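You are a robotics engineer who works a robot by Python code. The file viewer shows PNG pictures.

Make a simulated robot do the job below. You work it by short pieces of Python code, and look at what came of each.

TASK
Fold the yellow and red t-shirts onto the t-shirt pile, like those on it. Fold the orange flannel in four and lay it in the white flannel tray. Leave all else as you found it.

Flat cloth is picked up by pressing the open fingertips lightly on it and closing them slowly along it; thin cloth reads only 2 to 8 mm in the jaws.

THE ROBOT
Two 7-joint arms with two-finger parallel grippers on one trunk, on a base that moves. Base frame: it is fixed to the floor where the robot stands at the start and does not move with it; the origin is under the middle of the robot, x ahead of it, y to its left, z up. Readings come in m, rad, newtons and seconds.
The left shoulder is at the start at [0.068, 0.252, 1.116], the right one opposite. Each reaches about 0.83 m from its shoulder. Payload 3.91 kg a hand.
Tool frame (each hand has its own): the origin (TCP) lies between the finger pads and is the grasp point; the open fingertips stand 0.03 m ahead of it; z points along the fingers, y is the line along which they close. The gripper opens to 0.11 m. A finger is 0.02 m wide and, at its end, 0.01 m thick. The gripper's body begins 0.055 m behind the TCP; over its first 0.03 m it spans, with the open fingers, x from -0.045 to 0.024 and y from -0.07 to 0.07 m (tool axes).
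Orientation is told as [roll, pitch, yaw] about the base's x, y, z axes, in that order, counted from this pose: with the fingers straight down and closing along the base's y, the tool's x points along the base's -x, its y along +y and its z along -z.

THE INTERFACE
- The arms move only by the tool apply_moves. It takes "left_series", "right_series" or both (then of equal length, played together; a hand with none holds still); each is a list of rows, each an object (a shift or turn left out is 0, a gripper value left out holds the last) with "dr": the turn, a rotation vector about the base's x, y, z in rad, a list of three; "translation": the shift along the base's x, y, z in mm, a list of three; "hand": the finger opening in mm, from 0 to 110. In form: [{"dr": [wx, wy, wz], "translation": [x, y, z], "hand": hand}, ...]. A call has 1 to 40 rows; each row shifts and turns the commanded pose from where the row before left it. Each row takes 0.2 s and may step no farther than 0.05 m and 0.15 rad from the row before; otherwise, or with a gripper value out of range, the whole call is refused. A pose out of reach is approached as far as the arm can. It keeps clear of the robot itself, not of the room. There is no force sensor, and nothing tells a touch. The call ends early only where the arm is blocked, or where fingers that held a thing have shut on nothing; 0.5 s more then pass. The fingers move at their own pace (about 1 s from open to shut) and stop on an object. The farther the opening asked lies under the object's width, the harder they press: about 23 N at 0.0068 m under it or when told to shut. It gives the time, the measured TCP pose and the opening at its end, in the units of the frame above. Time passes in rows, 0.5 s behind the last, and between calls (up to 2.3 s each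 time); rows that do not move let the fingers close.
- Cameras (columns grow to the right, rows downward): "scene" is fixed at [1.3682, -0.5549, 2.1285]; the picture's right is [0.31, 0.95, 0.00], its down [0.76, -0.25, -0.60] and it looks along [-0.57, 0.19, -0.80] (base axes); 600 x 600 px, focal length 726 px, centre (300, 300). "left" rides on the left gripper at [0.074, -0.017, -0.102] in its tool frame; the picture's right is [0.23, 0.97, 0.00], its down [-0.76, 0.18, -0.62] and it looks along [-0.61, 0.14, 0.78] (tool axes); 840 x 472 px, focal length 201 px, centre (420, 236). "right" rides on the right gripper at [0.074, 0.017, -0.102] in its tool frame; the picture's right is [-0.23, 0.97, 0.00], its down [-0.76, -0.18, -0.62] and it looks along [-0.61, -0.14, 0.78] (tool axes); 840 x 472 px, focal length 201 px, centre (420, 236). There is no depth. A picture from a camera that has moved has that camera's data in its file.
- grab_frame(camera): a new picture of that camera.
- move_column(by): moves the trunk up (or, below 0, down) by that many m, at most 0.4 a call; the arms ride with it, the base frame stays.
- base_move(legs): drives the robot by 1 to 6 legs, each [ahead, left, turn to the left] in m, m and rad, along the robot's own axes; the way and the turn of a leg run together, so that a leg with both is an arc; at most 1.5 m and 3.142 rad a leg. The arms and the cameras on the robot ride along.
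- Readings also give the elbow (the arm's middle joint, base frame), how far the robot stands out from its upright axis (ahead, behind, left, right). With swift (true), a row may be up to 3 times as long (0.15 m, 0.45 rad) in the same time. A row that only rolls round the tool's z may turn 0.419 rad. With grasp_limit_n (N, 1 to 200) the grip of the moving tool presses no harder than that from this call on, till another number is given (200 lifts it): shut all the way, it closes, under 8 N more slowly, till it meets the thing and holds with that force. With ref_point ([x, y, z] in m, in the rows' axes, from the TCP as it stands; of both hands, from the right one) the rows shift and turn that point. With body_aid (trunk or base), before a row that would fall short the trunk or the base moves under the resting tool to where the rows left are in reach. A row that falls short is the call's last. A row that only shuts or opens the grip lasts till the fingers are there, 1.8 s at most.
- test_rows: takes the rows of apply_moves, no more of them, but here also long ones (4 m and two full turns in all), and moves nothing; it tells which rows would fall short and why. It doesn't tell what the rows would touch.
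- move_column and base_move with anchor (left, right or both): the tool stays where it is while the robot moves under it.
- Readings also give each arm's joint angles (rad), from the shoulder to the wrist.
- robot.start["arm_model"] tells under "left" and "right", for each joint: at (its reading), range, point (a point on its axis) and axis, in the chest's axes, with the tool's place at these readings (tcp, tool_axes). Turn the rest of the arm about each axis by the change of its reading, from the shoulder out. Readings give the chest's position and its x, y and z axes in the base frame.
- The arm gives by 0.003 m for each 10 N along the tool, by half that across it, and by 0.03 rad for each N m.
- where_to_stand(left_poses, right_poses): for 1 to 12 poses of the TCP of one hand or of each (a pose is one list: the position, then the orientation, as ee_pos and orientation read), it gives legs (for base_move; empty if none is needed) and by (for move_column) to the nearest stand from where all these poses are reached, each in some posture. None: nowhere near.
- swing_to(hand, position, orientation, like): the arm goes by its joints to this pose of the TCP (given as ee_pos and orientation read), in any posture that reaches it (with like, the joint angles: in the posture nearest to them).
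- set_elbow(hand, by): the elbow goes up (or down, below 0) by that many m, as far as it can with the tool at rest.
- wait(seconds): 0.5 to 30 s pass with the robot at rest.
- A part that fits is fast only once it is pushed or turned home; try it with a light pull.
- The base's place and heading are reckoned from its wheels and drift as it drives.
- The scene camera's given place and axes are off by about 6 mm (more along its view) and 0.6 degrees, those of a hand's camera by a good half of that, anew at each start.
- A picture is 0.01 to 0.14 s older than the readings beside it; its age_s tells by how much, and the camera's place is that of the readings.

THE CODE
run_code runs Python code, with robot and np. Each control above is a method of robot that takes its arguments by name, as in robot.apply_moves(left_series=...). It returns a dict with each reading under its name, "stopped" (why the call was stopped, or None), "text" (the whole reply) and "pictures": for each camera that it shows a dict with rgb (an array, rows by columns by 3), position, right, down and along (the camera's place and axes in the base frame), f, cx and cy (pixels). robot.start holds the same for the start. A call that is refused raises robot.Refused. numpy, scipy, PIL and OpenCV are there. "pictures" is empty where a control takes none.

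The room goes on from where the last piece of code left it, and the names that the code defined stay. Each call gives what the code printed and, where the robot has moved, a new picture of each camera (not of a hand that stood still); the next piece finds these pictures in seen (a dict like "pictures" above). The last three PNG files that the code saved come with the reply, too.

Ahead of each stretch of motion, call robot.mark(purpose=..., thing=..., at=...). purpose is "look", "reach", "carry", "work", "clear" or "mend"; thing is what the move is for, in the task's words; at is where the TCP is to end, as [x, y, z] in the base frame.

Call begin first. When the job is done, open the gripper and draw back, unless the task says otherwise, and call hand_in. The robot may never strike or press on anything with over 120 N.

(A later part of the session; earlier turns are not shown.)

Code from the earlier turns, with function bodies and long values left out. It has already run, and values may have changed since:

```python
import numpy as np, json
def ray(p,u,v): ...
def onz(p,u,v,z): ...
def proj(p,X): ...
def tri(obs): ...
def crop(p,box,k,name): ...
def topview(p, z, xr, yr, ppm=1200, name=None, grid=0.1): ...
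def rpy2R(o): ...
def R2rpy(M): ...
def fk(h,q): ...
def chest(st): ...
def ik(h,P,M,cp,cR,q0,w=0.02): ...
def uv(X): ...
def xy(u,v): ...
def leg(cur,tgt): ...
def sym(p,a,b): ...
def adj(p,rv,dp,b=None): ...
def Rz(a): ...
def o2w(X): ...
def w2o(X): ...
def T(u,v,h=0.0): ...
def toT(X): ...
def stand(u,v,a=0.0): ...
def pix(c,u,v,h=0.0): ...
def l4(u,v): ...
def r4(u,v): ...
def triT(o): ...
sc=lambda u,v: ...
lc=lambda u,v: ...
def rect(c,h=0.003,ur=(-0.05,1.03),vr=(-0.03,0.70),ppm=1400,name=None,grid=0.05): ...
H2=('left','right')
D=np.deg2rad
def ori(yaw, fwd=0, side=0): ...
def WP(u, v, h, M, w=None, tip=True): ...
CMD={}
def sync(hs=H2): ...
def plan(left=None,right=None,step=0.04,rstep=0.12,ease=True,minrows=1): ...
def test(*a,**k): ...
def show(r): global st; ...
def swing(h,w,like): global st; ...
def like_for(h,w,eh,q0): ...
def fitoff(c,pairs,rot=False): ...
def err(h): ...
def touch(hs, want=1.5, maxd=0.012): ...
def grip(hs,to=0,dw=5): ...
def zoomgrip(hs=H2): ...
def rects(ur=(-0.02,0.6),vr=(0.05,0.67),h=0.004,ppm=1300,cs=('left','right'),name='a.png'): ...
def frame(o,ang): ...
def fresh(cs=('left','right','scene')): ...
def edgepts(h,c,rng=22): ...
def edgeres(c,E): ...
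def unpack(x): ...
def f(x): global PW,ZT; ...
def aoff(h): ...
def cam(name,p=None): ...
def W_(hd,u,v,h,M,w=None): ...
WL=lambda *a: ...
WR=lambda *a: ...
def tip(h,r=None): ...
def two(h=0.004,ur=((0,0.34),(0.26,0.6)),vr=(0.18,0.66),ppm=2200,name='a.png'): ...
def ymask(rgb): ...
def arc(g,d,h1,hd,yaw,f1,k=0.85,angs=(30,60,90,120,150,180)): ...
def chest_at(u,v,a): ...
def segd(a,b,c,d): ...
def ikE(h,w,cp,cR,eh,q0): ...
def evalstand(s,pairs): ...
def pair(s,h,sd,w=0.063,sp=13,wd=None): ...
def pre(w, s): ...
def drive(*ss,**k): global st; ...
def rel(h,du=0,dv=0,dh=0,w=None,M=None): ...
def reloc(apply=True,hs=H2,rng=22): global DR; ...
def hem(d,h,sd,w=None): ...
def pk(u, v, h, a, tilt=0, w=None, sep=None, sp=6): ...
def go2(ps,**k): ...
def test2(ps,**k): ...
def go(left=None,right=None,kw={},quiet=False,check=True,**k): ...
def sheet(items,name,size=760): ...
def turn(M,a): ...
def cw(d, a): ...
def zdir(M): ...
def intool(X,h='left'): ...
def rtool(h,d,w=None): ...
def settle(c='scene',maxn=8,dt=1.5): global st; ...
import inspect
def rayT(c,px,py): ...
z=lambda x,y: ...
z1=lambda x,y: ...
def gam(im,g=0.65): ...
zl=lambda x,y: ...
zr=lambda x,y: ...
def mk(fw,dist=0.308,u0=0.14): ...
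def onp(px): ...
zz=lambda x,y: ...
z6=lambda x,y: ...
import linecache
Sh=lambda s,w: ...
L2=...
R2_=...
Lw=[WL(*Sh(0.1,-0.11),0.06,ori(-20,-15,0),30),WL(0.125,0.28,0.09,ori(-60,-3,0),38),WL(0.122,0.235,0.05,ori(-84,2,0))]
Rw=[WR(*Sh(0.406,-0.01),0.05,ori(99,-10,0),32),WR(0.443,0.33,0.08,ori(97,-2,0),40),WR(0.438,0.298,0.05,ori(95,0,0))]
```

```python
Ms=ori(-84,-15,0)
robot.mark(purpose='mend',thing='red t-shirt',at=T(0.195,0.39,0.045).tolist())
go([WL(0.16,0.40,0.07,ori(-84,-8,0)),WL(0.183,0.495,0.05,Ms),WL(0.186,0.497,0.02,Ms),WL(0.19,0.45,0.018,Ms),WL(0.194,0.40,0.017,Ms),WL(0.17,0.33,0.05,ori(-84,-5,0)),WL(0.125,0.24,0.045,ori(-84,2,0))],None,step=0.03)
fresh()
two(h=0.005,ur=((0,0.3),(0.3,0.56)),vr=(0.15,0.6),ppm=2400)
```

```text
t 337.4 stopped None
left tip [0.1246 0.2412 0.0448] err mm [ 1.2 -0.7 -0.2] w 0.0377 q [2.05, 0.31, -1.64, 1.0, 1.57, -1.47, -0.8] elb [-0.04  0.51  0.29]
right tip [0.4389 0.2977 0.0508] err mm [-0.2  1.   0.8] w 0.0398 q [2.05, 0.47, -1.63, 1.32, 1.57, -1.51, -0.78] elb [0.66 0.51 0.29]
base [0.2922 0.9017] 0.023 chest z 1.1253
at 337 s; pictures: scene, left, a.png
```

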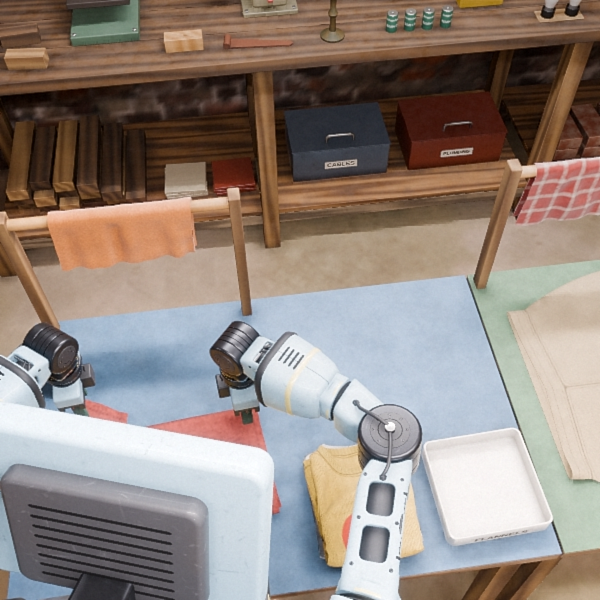

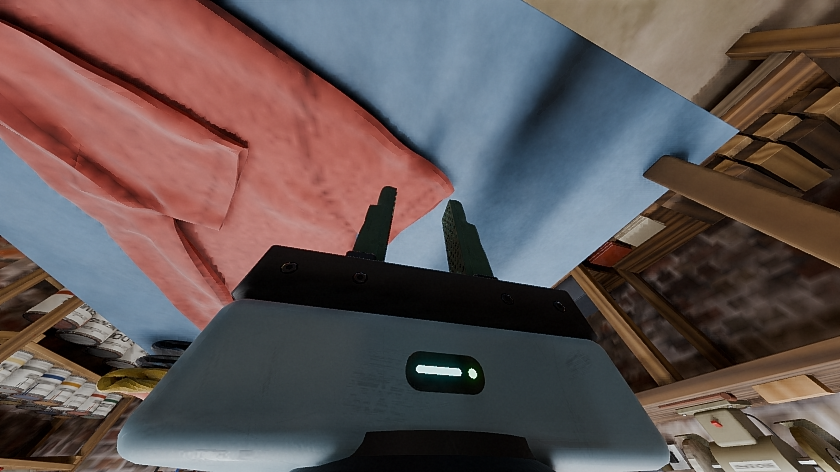

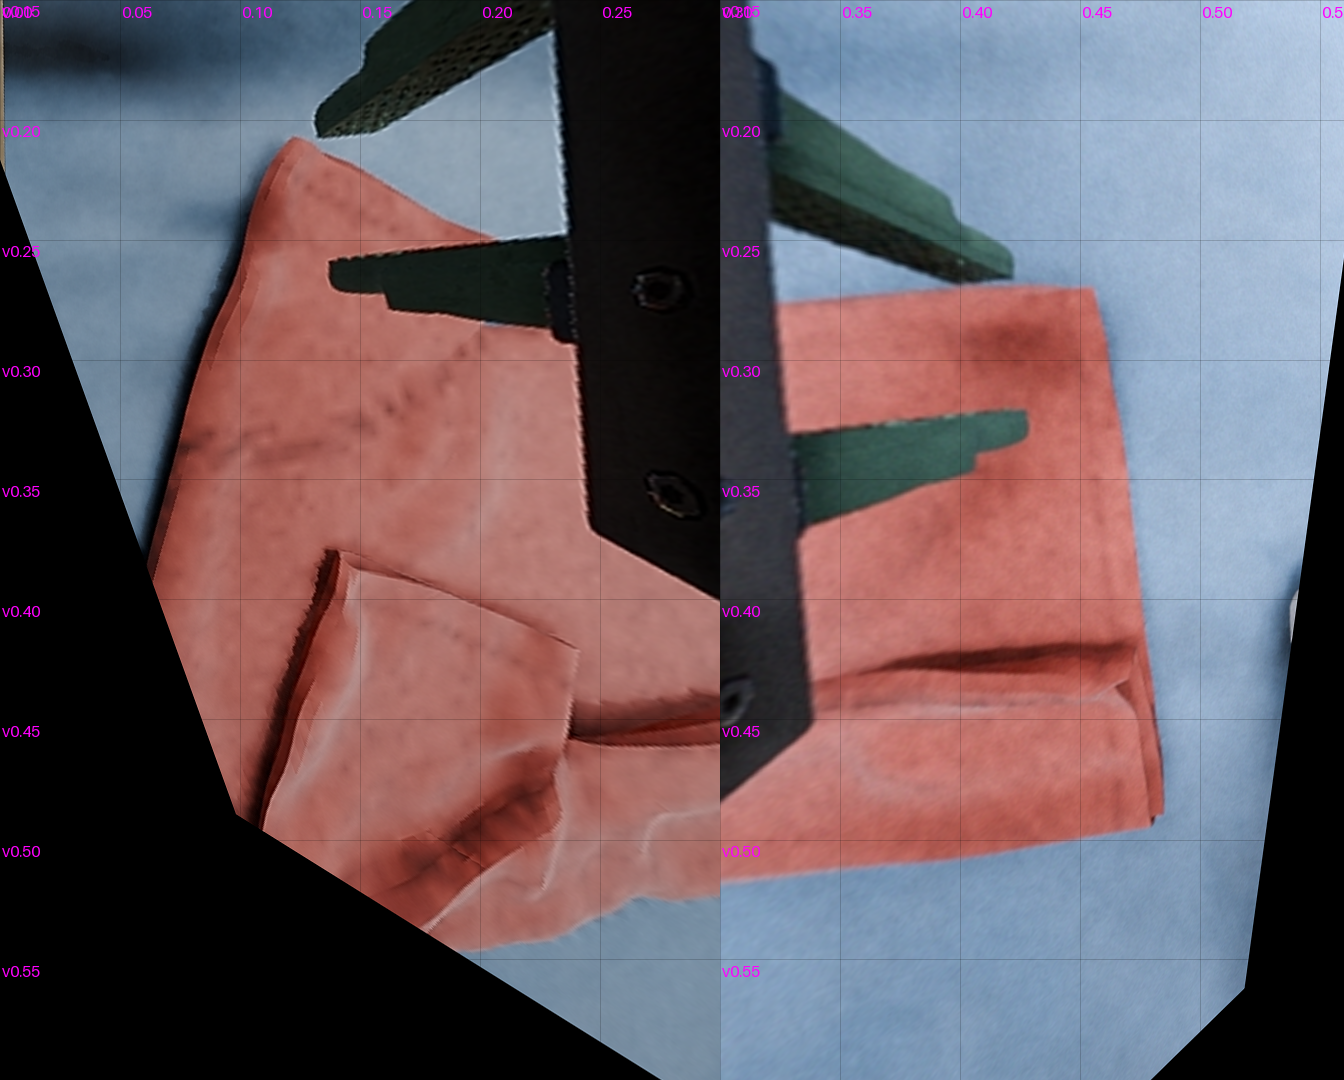

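```python
ML_,MR_=ori(-84,0,0),ori(95,0,0)
robot.mark(purpose='reach',thing='red t-shirt',at=T(0.124,0.232,0.033).tolist())
go([WL(0.124,0.231,0.003,ML_,38)],[WR(0.438,0.292,0.003,MR_,39)],minrows=4)
touch(H2,2.0)
def gripm(sh,to=0,n=8):
    out={}
    for h,d in sh.items():
        ws=np.linspace(CMD[h][2],to,n+1)[1:];dv=(T(*d,0)-T(0,0,0))
        out[h+'_series']=[{'hand':float(w),'translation':(dv/n*1000).tolist()} for w in ws];CMD[h]=(CMD[h][0]+dv,CMD[h][1],to)
    r=robot.apply_moves(**out);show(r);return r
r=gripm({'left':(0.002,0.014),'right':(0.0015,0.014)})
zoomgrip();fresh()
two(h=0.005,ur=((0,0.3),(0.3,0.56)),vr=(0.15,0.6),ppm=2000)
```

```text
t 338.9 stopped None
left tip [0.1242 0.2329 0.0044] err mm [ 2.  -0.2  1.4] w 0.038 q [1.97, 0.23, -1.63, 0.83, 1.56, -1.44, -0.89] elb [-0.02  0.51  0.26]
right tip [0.4391 0.292  0.0038] err mm [0.  1.1 0.8] w 0.0389 q [1.97, 0.44, -1.64, 1.26, 1.52, -1.44, -0.82] elb [0.65 0.51 0.26]
base [0.2922 0.9017] 0.023 chest z 1.1253
[('left', np.float64(0.0045), array([ 2. , -0.2,  1.5])), ('right', np.float64(0.0035), array([0.2, 1.1, 2. ]))]
t 341.4 stopped None
left tip [0.1253 0.2455 0.0047] err mm [ 0.4 -0.9  1.7] w 0.0046 q [1.97, 0.28, -1.63, 0.94, 1.55, -1.44, -0.83] elb [-0.03  0.51  0.26]
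right tip [0.4401 0.3055 0.0038] err mm [-0.3  0.7  2.3] w 0.0046 q [1.98, 0.48, -1.66, 1.35, 1.52, -1.43, -0.76] elb [0.66 0.51 0.27]
base [0.2922 0.9017] 0.023 chest z 1.1262
at 341 s; pictures: scene, right, left, g.png, a.png
```

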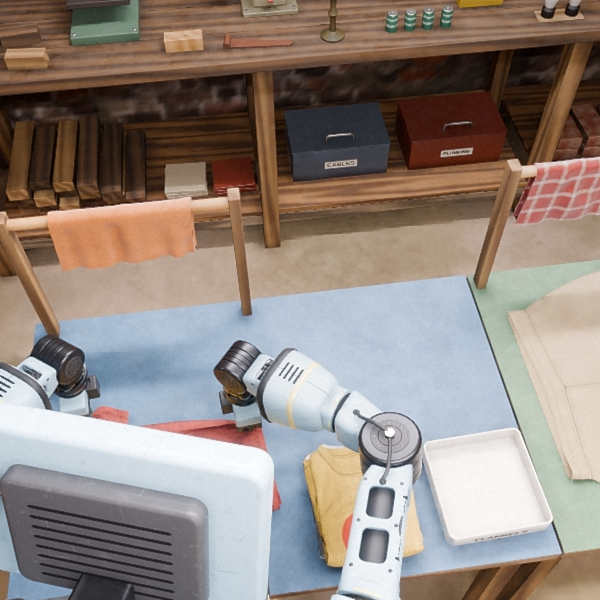

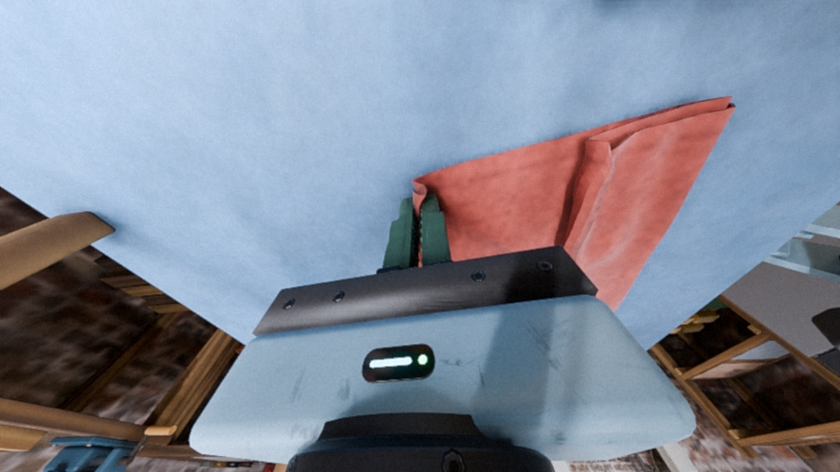

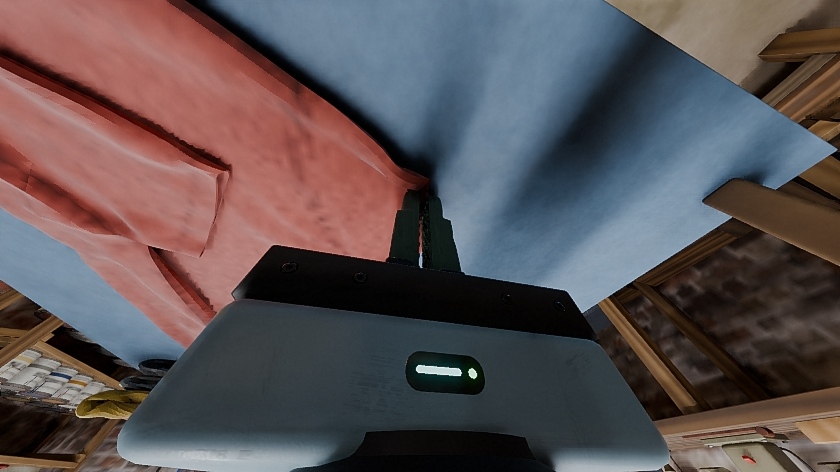

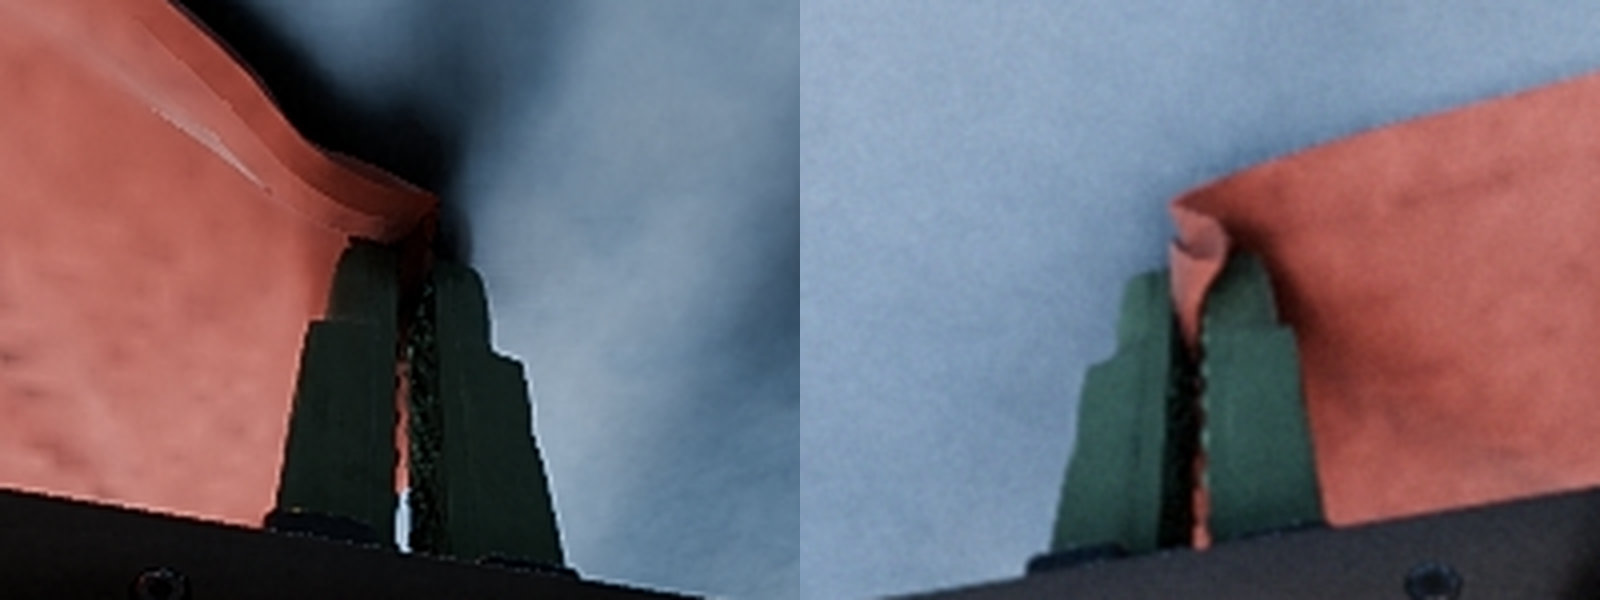

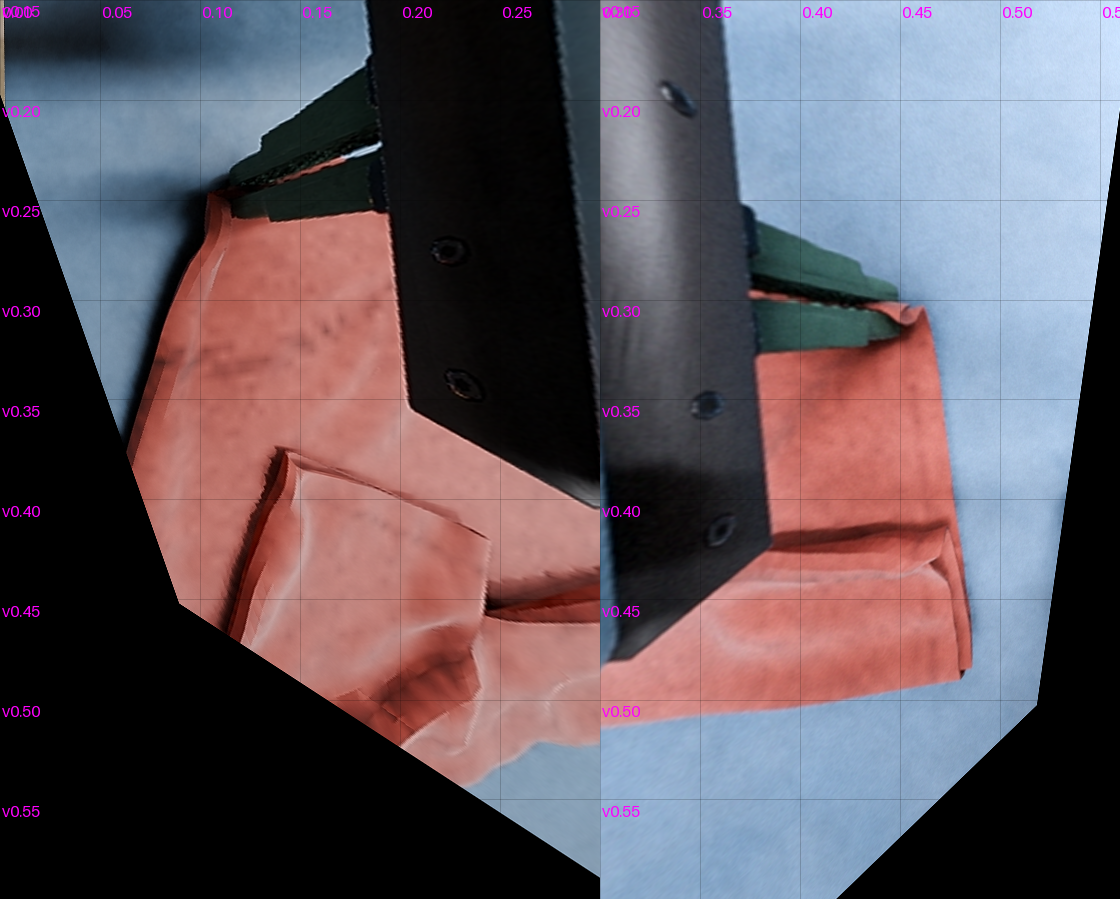

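```python
m_=np.array([0.127,0.992]);gl=tip('left')[:2];gr=tip('right')[:2]
Lw=[];Rw=[]
for a_ in (30,60,90,120,150,180):
    co,si=np.cos(D(a_)),np.sin(D(a_));k=a_/180
    Lw.append(WL(*(gl+m_*0.115*(1-co)),0.004+0.022*k+0.86*0.118*si,ori(-83,22*k,0)))
    Rw.append(WR(*(gr+m_*0.022*(1-co)),0.004+0.010*k+0.9*0.024*si,ori(96,22*k,0)))
test(Lw,Rw)
robot.mark(purpose='work',thing='red t-shirt',at=T(*(gl+m_*0.23),0.055).tolist())
go(Lw,Rw,step=0.03)
fresh()
two(h=0.008,ur=((0,0.3),(0.3,0.56)),vr=(0.25,0.62),ppm=2400)
```

```text
rows 10
every row is in reach
t 344.5 stopped None
left tip [0.1538 0.476  0.0262] err mm [ 2.2 -1.3  0.2] w 0.003 q [2.04, 0.67, -1.79, 2.34, 1.0, -1.46, 0.27] elb [-0.15  0.56  0.28]
right tip [0.4465 0.3493 0.0152] err mm [0.3 1.  1.2] w 0.0046 q [2.0, 0.7, -1.73, 1.92, 1.08, -1.29, -0.34] elb [0.73 0.55 0.28]
base [0.2922 0.9017] 0.023 chest z 1.1263
at 345 s; pictures: scene, right, left, a.png
```

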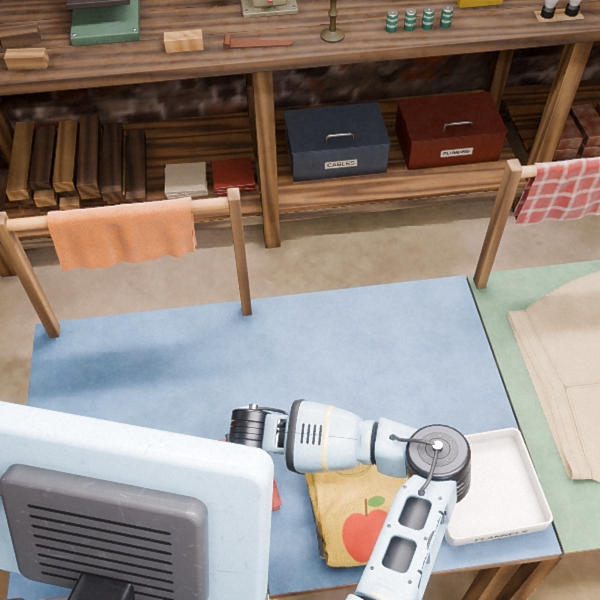

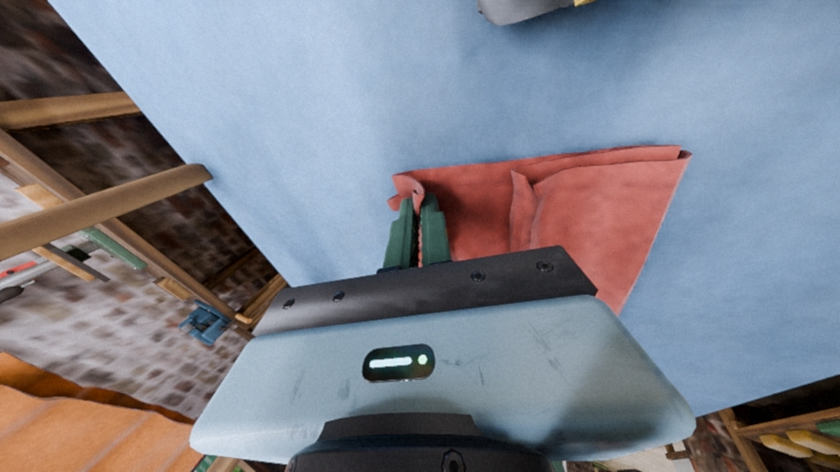

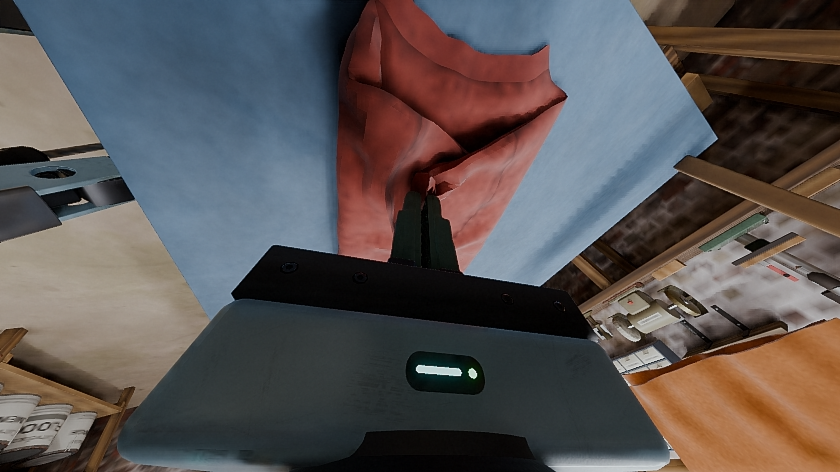

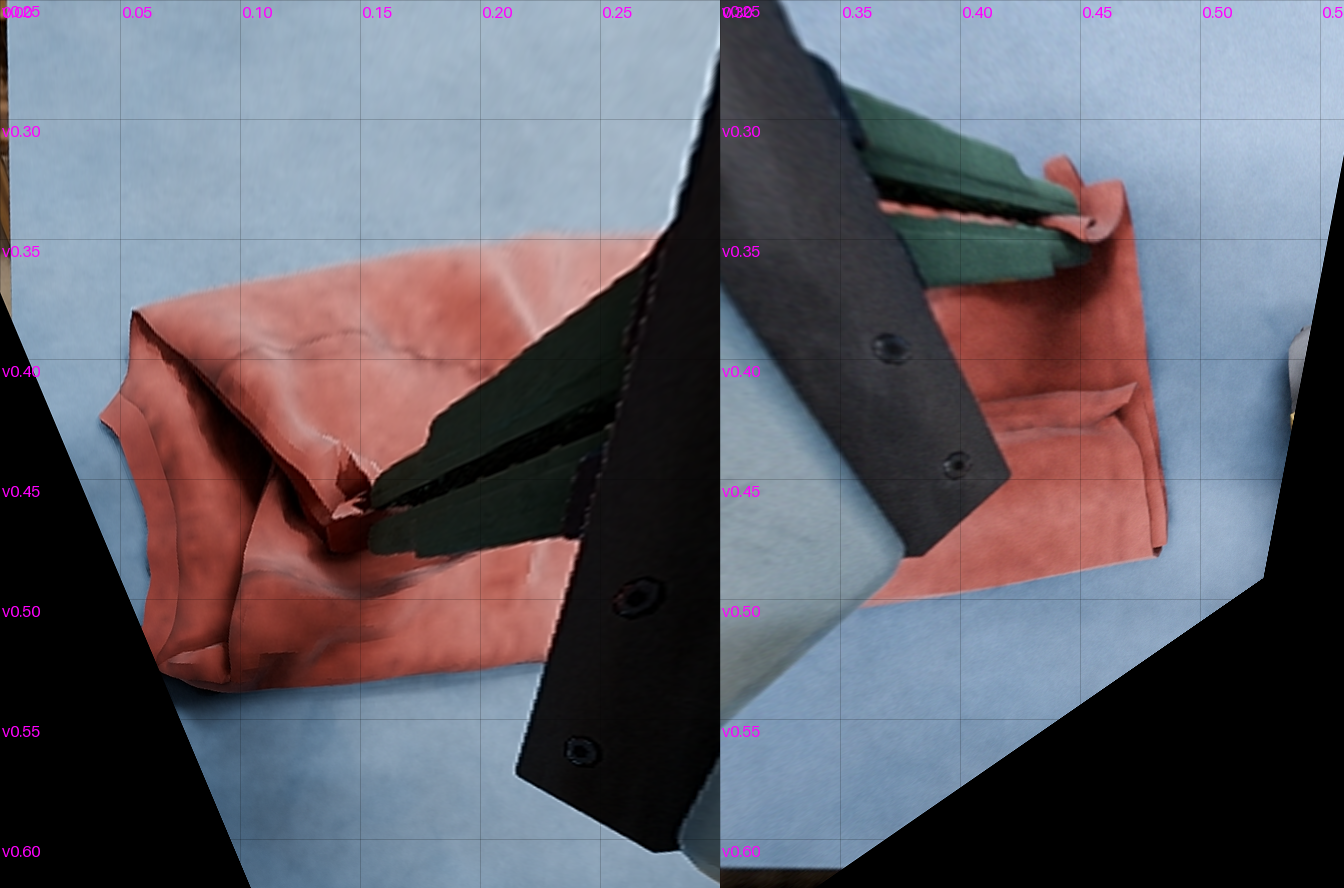

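```python
pl=tip('left')[:2];pr=tip('right')[:2]
robot.mark(purpose='clear',thing='red t-shirt',at=T(0.18,0.5,0.16).tolist())
go([WL(*(pl-0.004*m_),0.026,ori(-83,8,0),42)],[WR(*(pr-0.004*m_),0.016,ori(96,8,0),40)],minrows=4,quiet=True)
Lw=[WL(*(pl+0.005*m_),0.022,ori(-83,-8,0),40),WL(*(pl+0.058*m_),0.021,ori(-83,-12,0),24)]
Rw=[WR(*(pr+0.003*m_),0.0135,ori(96,-8,0),38),WR(*(pr+0.042*m_),0.012,ori(96,-12,0),16)]
L2=[WL(*(pl+0.062*m_),0.06,ori(-83,-10,0),30),WL(0.2,0.48,0.14,ori(-95,-4,0),42)]
R2_=[WR(*(pr+0.046*m_),0.05,ori(96,-10,0),26),WR(0.46,0.43,0.13,ori(82,-4,0),42)]
go(Lw,Rw,minrows=5,quiet=True)
go(L2,R2_)
fresh()
two(h=0.008,ur=((0,0.36),(0.26,0.56)),vr=(0.28,0.62),ppm=2600)
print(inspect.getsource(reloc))
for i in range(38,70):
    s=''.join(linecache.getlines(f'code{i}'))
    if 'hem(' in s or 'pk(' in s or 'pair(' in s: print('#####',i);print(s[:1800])
```

```text
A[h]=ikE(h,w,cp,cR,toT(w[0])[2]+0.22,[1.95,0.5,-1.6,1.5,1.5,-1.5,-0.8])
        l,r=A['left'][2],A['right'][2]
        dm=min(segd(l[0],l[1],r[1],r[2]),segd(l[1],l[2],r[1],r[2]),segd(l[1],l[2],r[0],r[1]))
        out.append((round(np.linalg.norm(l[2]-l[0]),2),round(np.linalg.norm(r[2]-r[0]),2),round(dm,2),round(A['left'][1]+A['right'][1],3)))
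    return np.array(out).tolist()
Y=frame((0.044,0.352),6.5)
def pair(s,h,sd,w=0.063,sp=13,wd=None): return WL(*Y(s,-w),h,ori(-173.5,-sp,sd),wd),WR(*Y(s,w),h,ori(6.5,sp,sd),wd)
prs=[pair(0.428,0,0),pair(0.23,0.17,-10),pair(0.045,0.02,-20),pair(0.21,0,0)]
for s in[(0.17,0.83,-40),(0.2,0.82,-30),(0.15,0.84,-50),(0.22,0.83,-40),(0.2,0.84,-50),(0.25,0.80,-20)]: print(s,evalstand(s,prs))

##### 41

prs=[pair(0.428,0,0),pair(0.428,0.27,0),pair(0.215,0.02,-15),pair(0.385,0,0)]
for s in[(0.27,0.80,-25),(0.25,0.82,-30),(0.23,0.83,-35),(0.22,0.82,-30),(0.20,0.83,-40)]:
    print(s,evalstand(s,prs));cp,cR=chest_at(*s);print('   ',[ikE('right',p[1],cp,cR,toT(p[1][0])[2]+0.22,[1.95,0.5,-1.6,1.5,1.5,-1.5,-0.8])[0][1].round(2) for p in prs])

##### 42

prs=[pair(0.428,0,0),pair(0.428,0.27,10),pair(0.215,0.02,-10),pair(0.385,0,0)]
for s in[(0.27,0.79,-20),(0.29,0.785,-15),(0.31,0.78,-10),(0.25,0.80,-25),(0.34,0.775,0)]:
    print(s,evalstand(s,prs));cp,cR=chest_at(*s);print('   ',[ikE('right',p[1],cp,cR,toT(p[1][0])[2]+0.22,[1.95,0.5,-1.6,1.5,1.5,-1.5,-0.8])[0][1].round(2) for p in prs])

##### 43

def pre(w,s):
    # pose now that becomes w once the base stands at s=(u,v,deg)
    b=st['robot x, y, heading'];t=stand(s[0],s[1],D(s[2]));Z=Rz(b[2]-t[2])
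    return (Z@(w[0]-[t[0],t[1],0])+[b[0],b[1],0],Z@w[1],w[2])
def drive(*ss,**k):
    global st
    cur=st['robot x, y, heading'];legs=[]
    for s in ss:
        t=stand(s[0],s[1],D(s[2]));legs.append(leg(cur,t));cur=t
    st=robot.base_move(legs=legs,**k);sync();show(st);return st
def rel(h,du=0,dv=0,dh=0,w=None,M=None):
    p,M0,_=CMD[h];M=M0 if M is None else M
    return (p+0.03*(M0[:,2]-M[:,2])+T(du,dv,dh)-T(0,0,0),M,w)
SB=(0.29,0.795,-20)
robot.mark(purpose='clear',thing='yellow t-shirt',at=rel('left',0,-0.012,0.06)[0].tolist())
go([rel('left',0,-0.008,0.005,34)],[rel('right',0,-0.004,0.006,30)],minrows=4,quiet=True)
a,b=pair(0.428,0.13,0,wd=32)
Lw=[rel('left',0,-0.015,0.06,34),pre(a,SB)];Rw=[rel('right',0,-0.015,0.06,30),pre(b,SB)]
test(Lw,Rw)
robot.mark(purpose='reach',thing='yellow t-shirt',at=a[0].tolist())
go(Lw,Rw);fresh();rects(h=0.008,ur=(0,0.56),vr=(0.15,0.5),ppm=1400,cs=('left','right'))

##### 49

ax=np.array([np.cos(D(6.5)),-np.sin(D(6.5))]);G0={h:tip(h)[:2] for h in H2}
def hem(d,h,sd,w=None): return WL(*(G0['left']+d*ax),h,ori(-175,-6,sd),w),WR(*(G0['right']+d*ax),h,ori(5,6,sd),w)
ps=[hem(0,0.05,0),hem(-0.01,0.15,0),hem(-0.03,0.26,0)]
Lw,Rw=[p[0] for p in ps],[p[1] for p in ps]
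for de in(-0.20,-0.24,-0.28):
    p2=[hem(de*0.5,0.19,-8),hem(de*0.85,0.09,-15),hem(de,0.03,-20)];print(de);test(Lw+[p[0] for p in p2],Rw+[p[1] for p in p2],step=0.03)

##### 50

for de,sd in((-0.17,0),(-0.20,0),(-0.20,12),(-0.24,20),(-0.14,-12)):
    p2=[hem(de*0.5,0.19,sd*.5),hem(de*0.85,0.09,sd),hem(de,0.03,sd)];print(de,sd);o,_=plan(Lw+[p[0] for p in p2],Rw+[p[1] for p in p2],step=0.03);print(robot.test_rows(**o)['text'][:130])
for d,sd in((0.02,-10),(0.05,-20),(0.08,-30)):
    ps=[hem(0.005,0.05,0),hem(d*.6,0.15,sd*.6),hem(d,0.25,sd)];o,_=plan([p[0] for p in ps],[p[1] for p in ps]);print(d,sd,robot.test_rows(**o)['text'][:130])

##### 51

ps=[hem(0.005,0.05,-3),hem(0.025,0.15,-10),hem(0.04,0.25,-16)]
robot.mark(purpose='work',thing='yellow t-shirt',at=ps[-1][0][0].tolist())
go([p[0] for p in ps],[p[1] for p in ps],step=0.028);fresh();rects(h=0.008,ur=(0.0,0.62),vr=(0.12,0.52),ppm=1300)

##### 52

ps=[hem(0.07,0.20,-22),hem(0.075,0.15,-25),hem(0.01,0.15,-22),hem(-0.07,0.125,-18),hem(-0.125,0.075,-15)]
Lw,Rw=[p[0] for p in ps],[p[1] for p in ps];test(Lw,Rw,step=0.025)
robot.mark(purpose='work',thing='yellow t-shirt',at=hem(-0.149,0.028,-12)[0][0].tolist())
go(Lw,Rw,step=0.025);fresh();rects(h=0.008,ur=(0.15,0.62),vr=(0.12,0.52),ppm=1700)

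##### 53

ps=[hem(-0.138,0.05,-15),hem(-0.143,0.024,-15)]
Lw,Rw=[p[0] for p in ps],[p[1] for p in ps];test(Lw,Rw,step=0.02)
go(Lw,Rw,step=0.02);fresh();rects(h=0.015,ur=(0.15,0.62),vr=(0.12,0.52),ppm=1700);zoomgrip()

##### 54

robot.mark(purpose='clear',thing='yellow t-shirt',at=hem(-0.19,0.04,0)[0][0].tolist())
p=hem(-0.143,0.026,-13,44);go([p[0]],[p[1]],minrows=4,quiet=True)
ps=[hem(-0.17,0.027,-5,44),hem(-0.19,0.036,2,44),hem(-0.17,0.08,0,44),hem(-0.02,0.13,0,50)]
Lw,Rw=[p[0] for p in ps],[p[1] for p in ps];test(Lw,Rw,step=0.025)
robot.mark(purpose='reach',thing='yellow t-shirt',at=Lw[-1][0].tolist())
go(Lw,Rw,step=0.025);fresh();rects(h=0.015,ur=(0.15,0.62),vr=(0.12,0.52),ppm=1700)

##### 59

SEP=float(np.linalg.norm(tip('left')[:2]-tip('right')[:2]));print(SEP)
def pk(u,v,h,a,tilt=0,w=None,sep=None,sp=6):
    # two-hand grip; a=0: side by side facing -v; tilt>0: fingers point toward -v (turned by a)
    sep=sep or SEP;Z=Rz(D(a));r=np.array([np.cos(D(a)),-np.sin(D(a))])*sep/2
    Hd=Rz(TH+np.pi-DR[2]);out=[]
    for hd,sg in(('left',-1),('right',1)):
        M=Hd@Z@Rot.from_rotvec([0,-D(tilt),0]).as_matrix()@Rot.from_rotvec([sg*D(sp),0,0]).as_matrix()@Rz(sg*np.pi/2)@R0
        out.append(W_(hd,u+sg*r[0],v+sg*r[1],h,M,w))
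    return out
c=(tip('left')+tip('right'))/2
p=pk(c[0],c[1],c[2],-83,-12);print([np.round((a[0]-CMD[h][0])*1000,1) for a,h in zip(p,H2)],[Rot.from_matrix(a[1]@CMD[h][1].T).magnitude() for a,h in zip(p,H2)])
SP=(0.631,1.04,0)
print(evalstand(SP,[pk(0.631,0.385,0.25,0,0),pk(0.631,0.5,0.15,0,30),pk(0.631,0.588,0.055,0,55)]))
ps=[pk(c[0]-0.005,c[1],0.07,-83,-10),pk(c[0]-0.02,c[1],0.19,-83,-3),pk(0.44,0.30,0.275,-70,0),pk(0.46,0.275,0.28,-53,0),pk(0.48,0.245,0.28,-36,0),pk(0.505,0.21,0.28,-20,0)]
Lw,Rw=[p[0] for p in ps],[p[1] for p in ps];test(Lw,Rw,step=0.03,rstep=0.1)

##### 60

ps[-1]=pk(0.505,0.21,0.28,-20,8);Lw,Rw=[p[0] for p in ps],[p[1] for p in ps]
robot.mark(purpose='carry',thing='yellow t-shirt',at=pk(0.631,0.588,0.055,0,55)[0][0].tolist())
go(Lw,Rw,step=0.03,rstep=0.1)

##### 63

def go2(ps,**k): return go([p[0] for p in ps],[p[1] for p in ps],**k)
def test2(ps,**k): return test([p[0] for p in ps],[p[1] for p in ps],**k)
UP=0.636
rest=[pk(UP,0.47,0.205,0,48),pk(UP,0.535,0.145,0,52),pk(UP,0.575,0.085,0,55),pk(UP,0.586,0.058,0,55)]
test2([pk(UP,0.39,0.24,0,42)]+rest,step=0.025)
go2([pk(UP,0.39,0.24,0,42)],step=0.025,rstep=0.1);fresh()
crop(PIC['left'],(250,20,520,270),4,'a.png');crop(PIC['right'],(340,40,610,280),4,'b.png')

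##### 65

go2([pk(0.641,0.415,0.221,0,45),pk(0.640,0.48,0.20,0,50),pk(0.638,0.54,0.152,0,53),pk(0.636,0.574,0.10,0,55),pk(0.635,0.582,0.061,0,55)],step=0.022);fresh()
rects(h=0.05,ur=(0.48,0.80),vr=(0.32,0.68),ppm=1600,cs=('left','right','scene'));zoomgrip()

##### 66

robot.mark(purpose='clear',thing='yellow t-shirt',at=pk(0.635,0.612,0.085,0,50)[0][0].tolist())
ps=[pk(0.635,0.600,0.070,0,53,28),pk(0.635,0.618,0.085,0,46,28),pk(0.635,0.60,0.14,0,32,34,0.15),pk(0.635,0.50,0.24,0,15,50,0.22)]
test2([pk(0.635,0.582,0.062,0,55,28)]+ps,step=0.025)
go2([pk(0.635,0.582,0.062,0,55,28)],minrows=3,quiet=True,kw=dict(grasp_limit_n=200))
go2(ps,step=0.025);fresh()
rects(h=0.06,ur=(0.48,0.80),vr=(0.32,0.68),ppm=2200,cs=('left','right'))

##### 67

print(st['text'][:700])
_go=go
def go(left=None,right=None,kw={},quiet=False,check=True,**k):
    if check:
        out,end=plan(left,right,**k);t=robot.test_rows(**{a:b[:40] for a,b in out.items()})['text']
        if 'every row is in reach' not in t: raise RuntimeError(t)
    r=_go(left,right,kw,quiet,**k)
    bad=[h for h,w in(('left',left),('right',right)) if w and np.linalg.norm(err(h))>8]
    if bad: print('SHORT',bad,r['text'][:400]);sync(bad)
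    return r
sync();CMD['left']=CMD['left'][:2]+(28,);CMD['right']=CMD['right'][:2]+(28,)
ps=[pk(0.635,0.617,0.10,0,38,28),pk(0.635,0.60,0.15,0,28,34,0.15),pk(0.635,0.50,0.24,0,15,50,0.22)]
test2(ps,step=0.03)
at 349 s; pictures: scene, right, left, a.png
```

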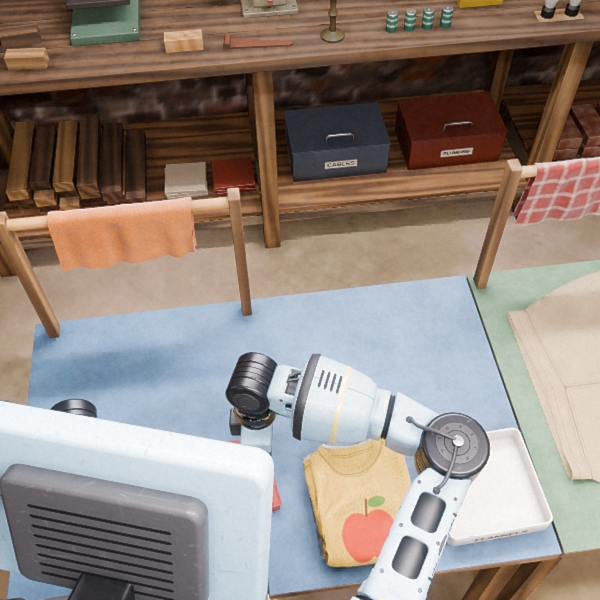

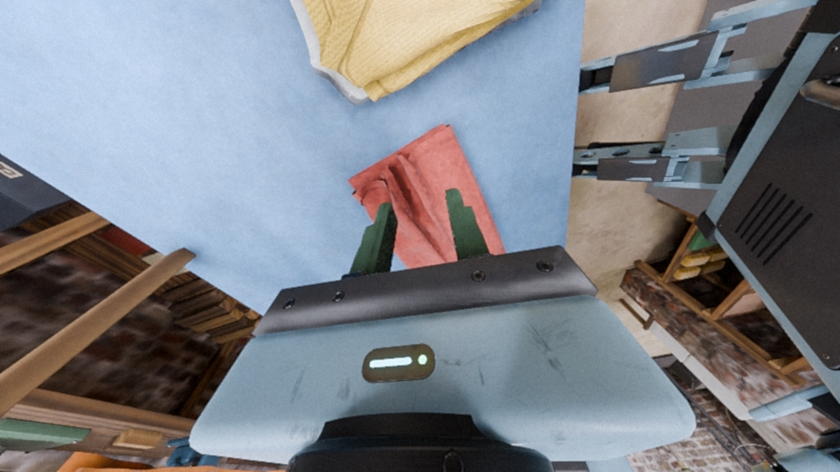

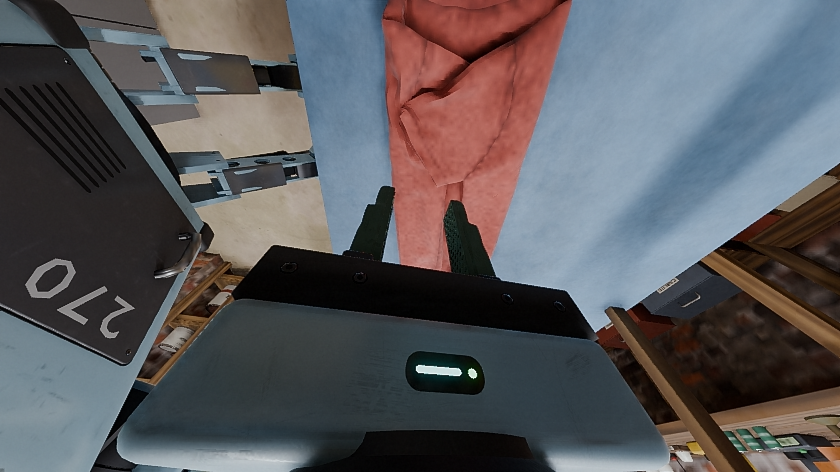

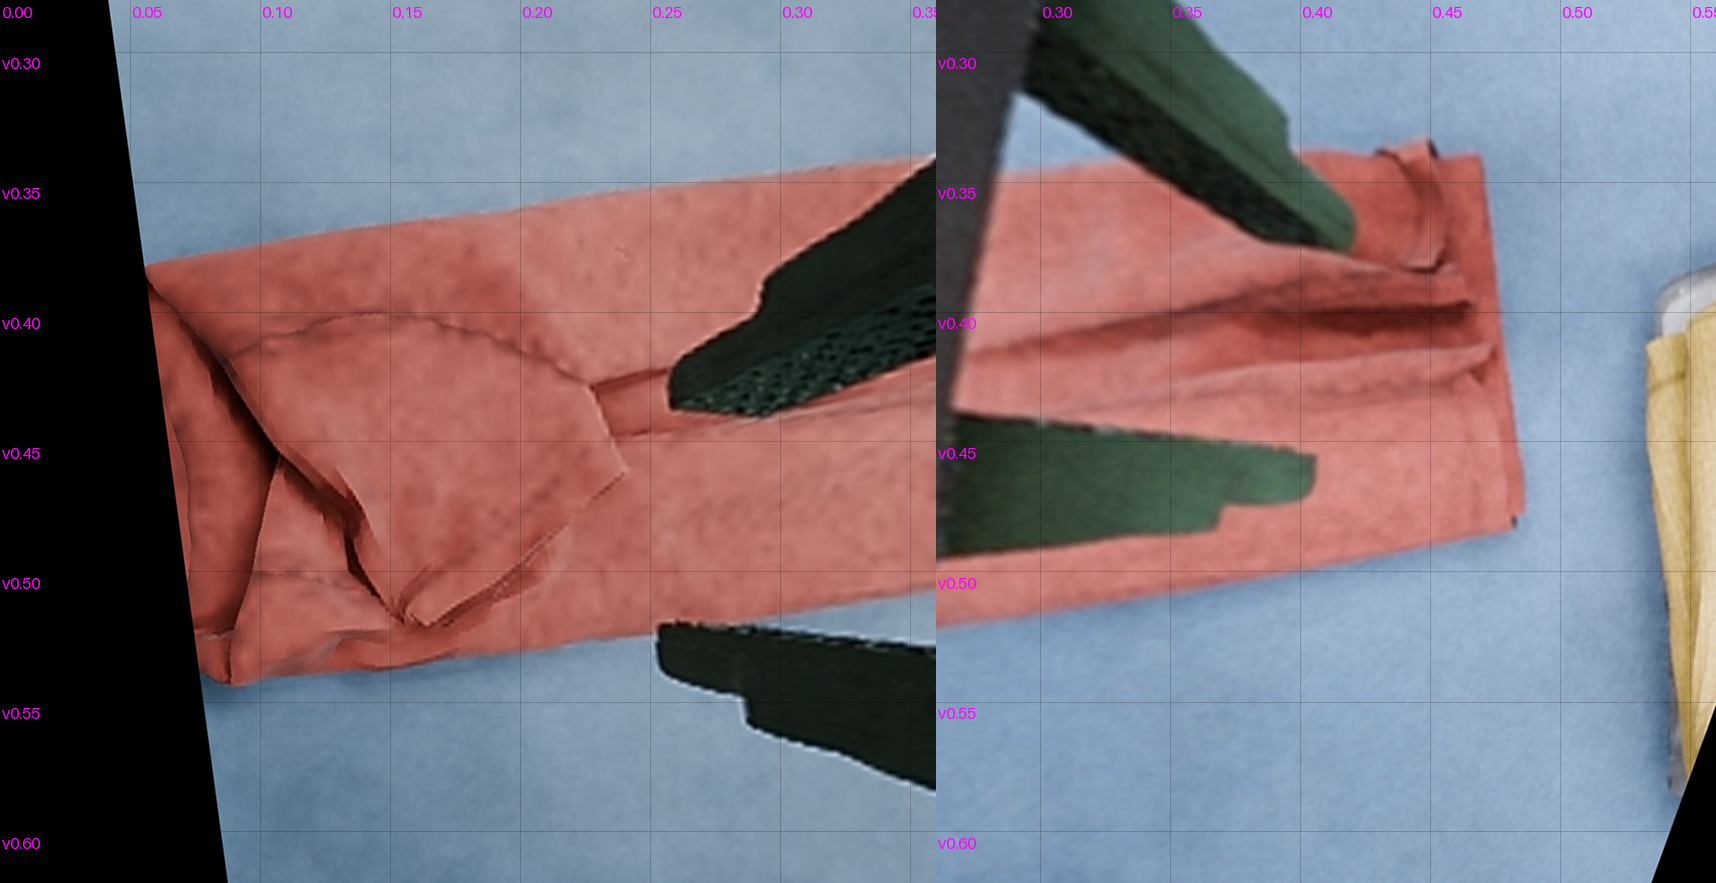

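```python
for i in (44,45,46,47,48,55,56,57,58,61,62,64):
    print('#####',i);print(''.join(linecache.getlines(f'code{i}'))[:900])
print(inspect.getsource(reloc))
SB=(0.255,0.895,-20)
G0={'left':np.array([0.444,0.357]),'right':np.array([0.456,0.467])};ax=np.array([np.cos(D(7)),-np.sin(D(7))])
print(evalstand(SB,[hem(0,0,0),hem(0.02,0.23,-16),hem(0.04,0.15,-24),hem(-0.18,0.024,-15),hem(-0.22,0.03,2)]))
```

```text
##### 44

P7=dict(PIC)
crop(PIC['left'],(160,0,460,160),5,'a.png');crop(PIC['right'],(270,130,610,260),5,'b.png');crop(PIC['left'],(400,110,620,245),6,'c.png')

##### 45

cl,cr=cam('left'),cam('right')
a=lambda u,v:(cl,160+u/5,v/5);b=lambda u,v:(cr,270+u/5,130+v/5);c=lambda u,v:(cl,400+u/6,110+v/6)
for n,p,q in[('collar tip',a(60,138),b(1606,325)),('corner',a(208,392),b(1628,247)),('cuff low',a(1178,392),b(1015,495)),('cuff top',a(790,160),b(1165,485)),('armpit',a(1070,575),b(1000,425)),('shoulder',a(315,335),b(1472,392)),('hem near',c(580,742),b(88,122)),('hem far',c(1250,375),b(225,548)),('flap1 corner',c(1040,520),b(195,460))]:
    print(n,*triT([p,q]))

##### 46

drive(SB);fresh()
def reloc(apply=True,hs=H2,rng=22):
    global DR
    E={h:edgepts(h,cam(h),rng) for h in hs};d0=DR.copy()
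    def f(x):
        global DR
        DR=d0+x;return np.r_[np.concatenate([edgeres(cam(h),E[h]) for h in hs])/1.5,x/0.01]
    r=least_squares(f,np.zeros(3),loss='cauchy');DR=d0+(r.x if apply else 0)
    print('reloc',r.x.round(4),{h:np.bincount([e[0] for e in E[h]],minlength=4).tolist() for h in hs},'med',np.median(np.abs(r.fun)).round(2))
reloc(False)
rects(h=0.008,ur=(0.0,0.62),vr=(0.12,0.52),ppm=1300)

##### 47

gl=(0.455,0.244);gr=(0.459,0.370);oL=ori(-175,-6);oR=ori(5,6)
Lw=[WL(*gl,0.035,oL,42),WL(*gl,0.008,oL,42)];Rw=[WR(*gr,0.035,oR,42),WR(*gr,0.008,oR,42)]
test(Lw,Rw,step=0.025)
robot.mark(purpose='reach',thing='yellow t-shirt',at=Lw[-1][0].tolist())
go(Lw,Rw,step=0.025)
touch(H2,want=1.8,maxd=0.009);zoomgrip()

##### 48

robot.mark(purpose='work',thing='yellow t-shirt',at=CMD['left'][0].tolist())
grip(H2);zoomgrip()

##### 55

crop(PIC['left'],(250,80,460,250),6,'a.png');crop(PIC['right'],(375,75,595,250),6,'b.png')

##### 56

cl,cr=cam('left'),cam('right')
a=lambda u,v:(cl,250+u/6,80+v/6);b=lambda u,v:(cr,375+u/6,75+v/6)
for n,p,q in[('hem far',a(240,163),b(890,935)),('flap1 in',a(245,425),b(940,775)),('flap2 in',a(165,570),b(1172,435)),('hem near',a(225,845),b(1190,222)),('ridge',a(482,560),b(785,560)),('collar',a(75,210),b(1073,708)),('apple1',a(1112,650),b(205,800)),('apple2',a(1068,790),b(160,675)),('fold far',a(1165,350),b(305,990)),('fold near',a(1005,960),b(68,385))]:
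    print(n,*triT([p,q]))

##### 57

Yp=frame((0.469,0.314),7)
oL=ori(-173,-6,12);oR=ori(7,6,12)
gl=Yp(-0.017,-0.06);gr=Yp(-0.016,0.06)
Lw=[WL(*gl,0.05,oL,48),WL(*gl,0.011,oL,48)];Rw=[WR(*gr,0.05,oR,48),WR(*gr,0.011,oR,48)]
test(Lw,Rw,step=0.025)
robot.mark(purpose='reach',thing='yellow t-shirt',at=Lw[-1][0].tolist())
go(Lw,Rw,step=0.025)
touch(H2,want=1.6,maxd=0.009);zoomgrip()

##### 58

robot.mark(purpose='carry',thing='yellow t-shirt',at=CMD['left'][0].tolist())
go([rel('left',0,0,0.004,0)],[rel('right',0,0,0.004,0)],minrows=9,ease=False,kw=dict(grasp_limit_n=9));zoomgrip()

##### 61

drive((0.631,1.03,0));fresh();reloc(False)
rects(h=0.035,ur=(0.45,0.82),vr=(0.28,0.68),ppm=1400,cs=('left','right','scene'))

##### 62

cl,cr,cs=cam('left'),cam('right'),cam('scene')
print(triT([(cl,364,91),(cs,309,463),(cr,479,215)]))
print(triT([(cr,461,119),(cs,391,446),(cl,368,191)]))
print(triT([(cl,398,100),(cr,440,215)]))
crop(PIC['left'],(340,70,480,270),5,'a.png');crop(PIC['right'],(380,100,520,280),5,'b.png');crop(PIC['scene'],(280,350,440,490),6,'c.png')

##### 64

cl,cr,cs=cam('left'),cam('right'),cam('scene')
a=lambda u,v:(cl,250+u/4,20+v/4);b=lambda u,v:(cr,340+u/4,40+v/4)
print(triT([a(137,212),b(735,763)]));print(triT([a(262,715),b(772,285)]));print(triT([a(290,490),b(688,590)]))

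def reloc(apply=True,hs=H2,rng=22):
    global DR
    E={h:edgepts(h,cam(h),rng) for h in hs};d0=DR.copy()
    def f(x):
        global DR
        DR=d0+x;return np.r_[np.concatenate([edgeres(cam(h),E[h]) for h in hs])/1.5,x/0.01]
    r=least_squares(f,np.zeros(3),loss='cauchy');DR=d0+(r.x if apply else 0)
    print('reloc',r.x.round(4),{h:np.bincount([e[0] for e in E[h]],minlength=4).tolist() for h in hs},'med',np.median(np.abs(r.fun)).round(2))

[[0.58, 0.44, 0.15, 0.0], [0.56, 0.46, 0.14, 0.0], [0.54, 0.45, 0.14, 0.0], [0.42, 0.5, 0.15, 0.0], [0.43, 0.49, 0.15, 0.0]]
at 349 s; pictures: none, as the robot has not moved
```

```python
robot.mark(purpose='reach',thing='red t-shirt',at=hem(0,0.008,0)[0][0].tolist())
drive(SB)
p=hem(0,0.055,0,44)
Lw=[WL(0.39,0.38,0.12,ori(-150,-4,0),44),p[0]];Rw=[WR(0.50,0.49,0.12,ori(30,3,0),44),p[1]]
test(Lw,Rw,rstep=0.14)
go(Lw,Rw,rstep=0.14);fresh();reloc(False)
rects(h=0.008,ur=(0.3,0.6),vr=(0.27,0.55),ppm=2800)
```

```text
t 350.3 stopped None
left tip [0.3212 0.4713 0.1402] err mm [0. 0. 0.] w 0.0405 q [2.21, 0.49, -1.54, 1.96, 1.8, -1.62, -0.2] elb [0.02 0.41 0.34]
right tip [0.5838 0.5186 0.1306] err mm [0. 0. 0.] w 0.0403 q [2.2, 0.73, -1.58, 1.88, 1.75, -1.64, -0.26] elb [0.79 0.74 0.33]
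base [0.2508 0.8918] -0.348 chest z 1.1265
rows 9
every row is in reach
t 352.5 stopped None
left tip [0.4444 0.3569 0.0548] err mm [-0.   0.6 -0.2] w 0.0435 q [2.02, 0.11, -1.56, 1.13, 1.63, -1.58, -1.69] elb [0.15 0.43 0.28]
right tip [0.4557 0.4672 0.0555] err mm [ 0.2 -0.4  0.5] w 0.0432 q [2.1, 0.4, -1.69, 1.85, 1.48, -1.42, 1.03] elb [0.72 0.65 0.31]
base [0.2507 0.8918] -0.348 chest z 1.1272
reloc [-0.0002 -0.0036  0.0004] {'left': [0, 14, 10, 4], 'right': [0, 21, 0, 30]} med 0.57
at 352 s; pictures: scene, right, left, a.png
```

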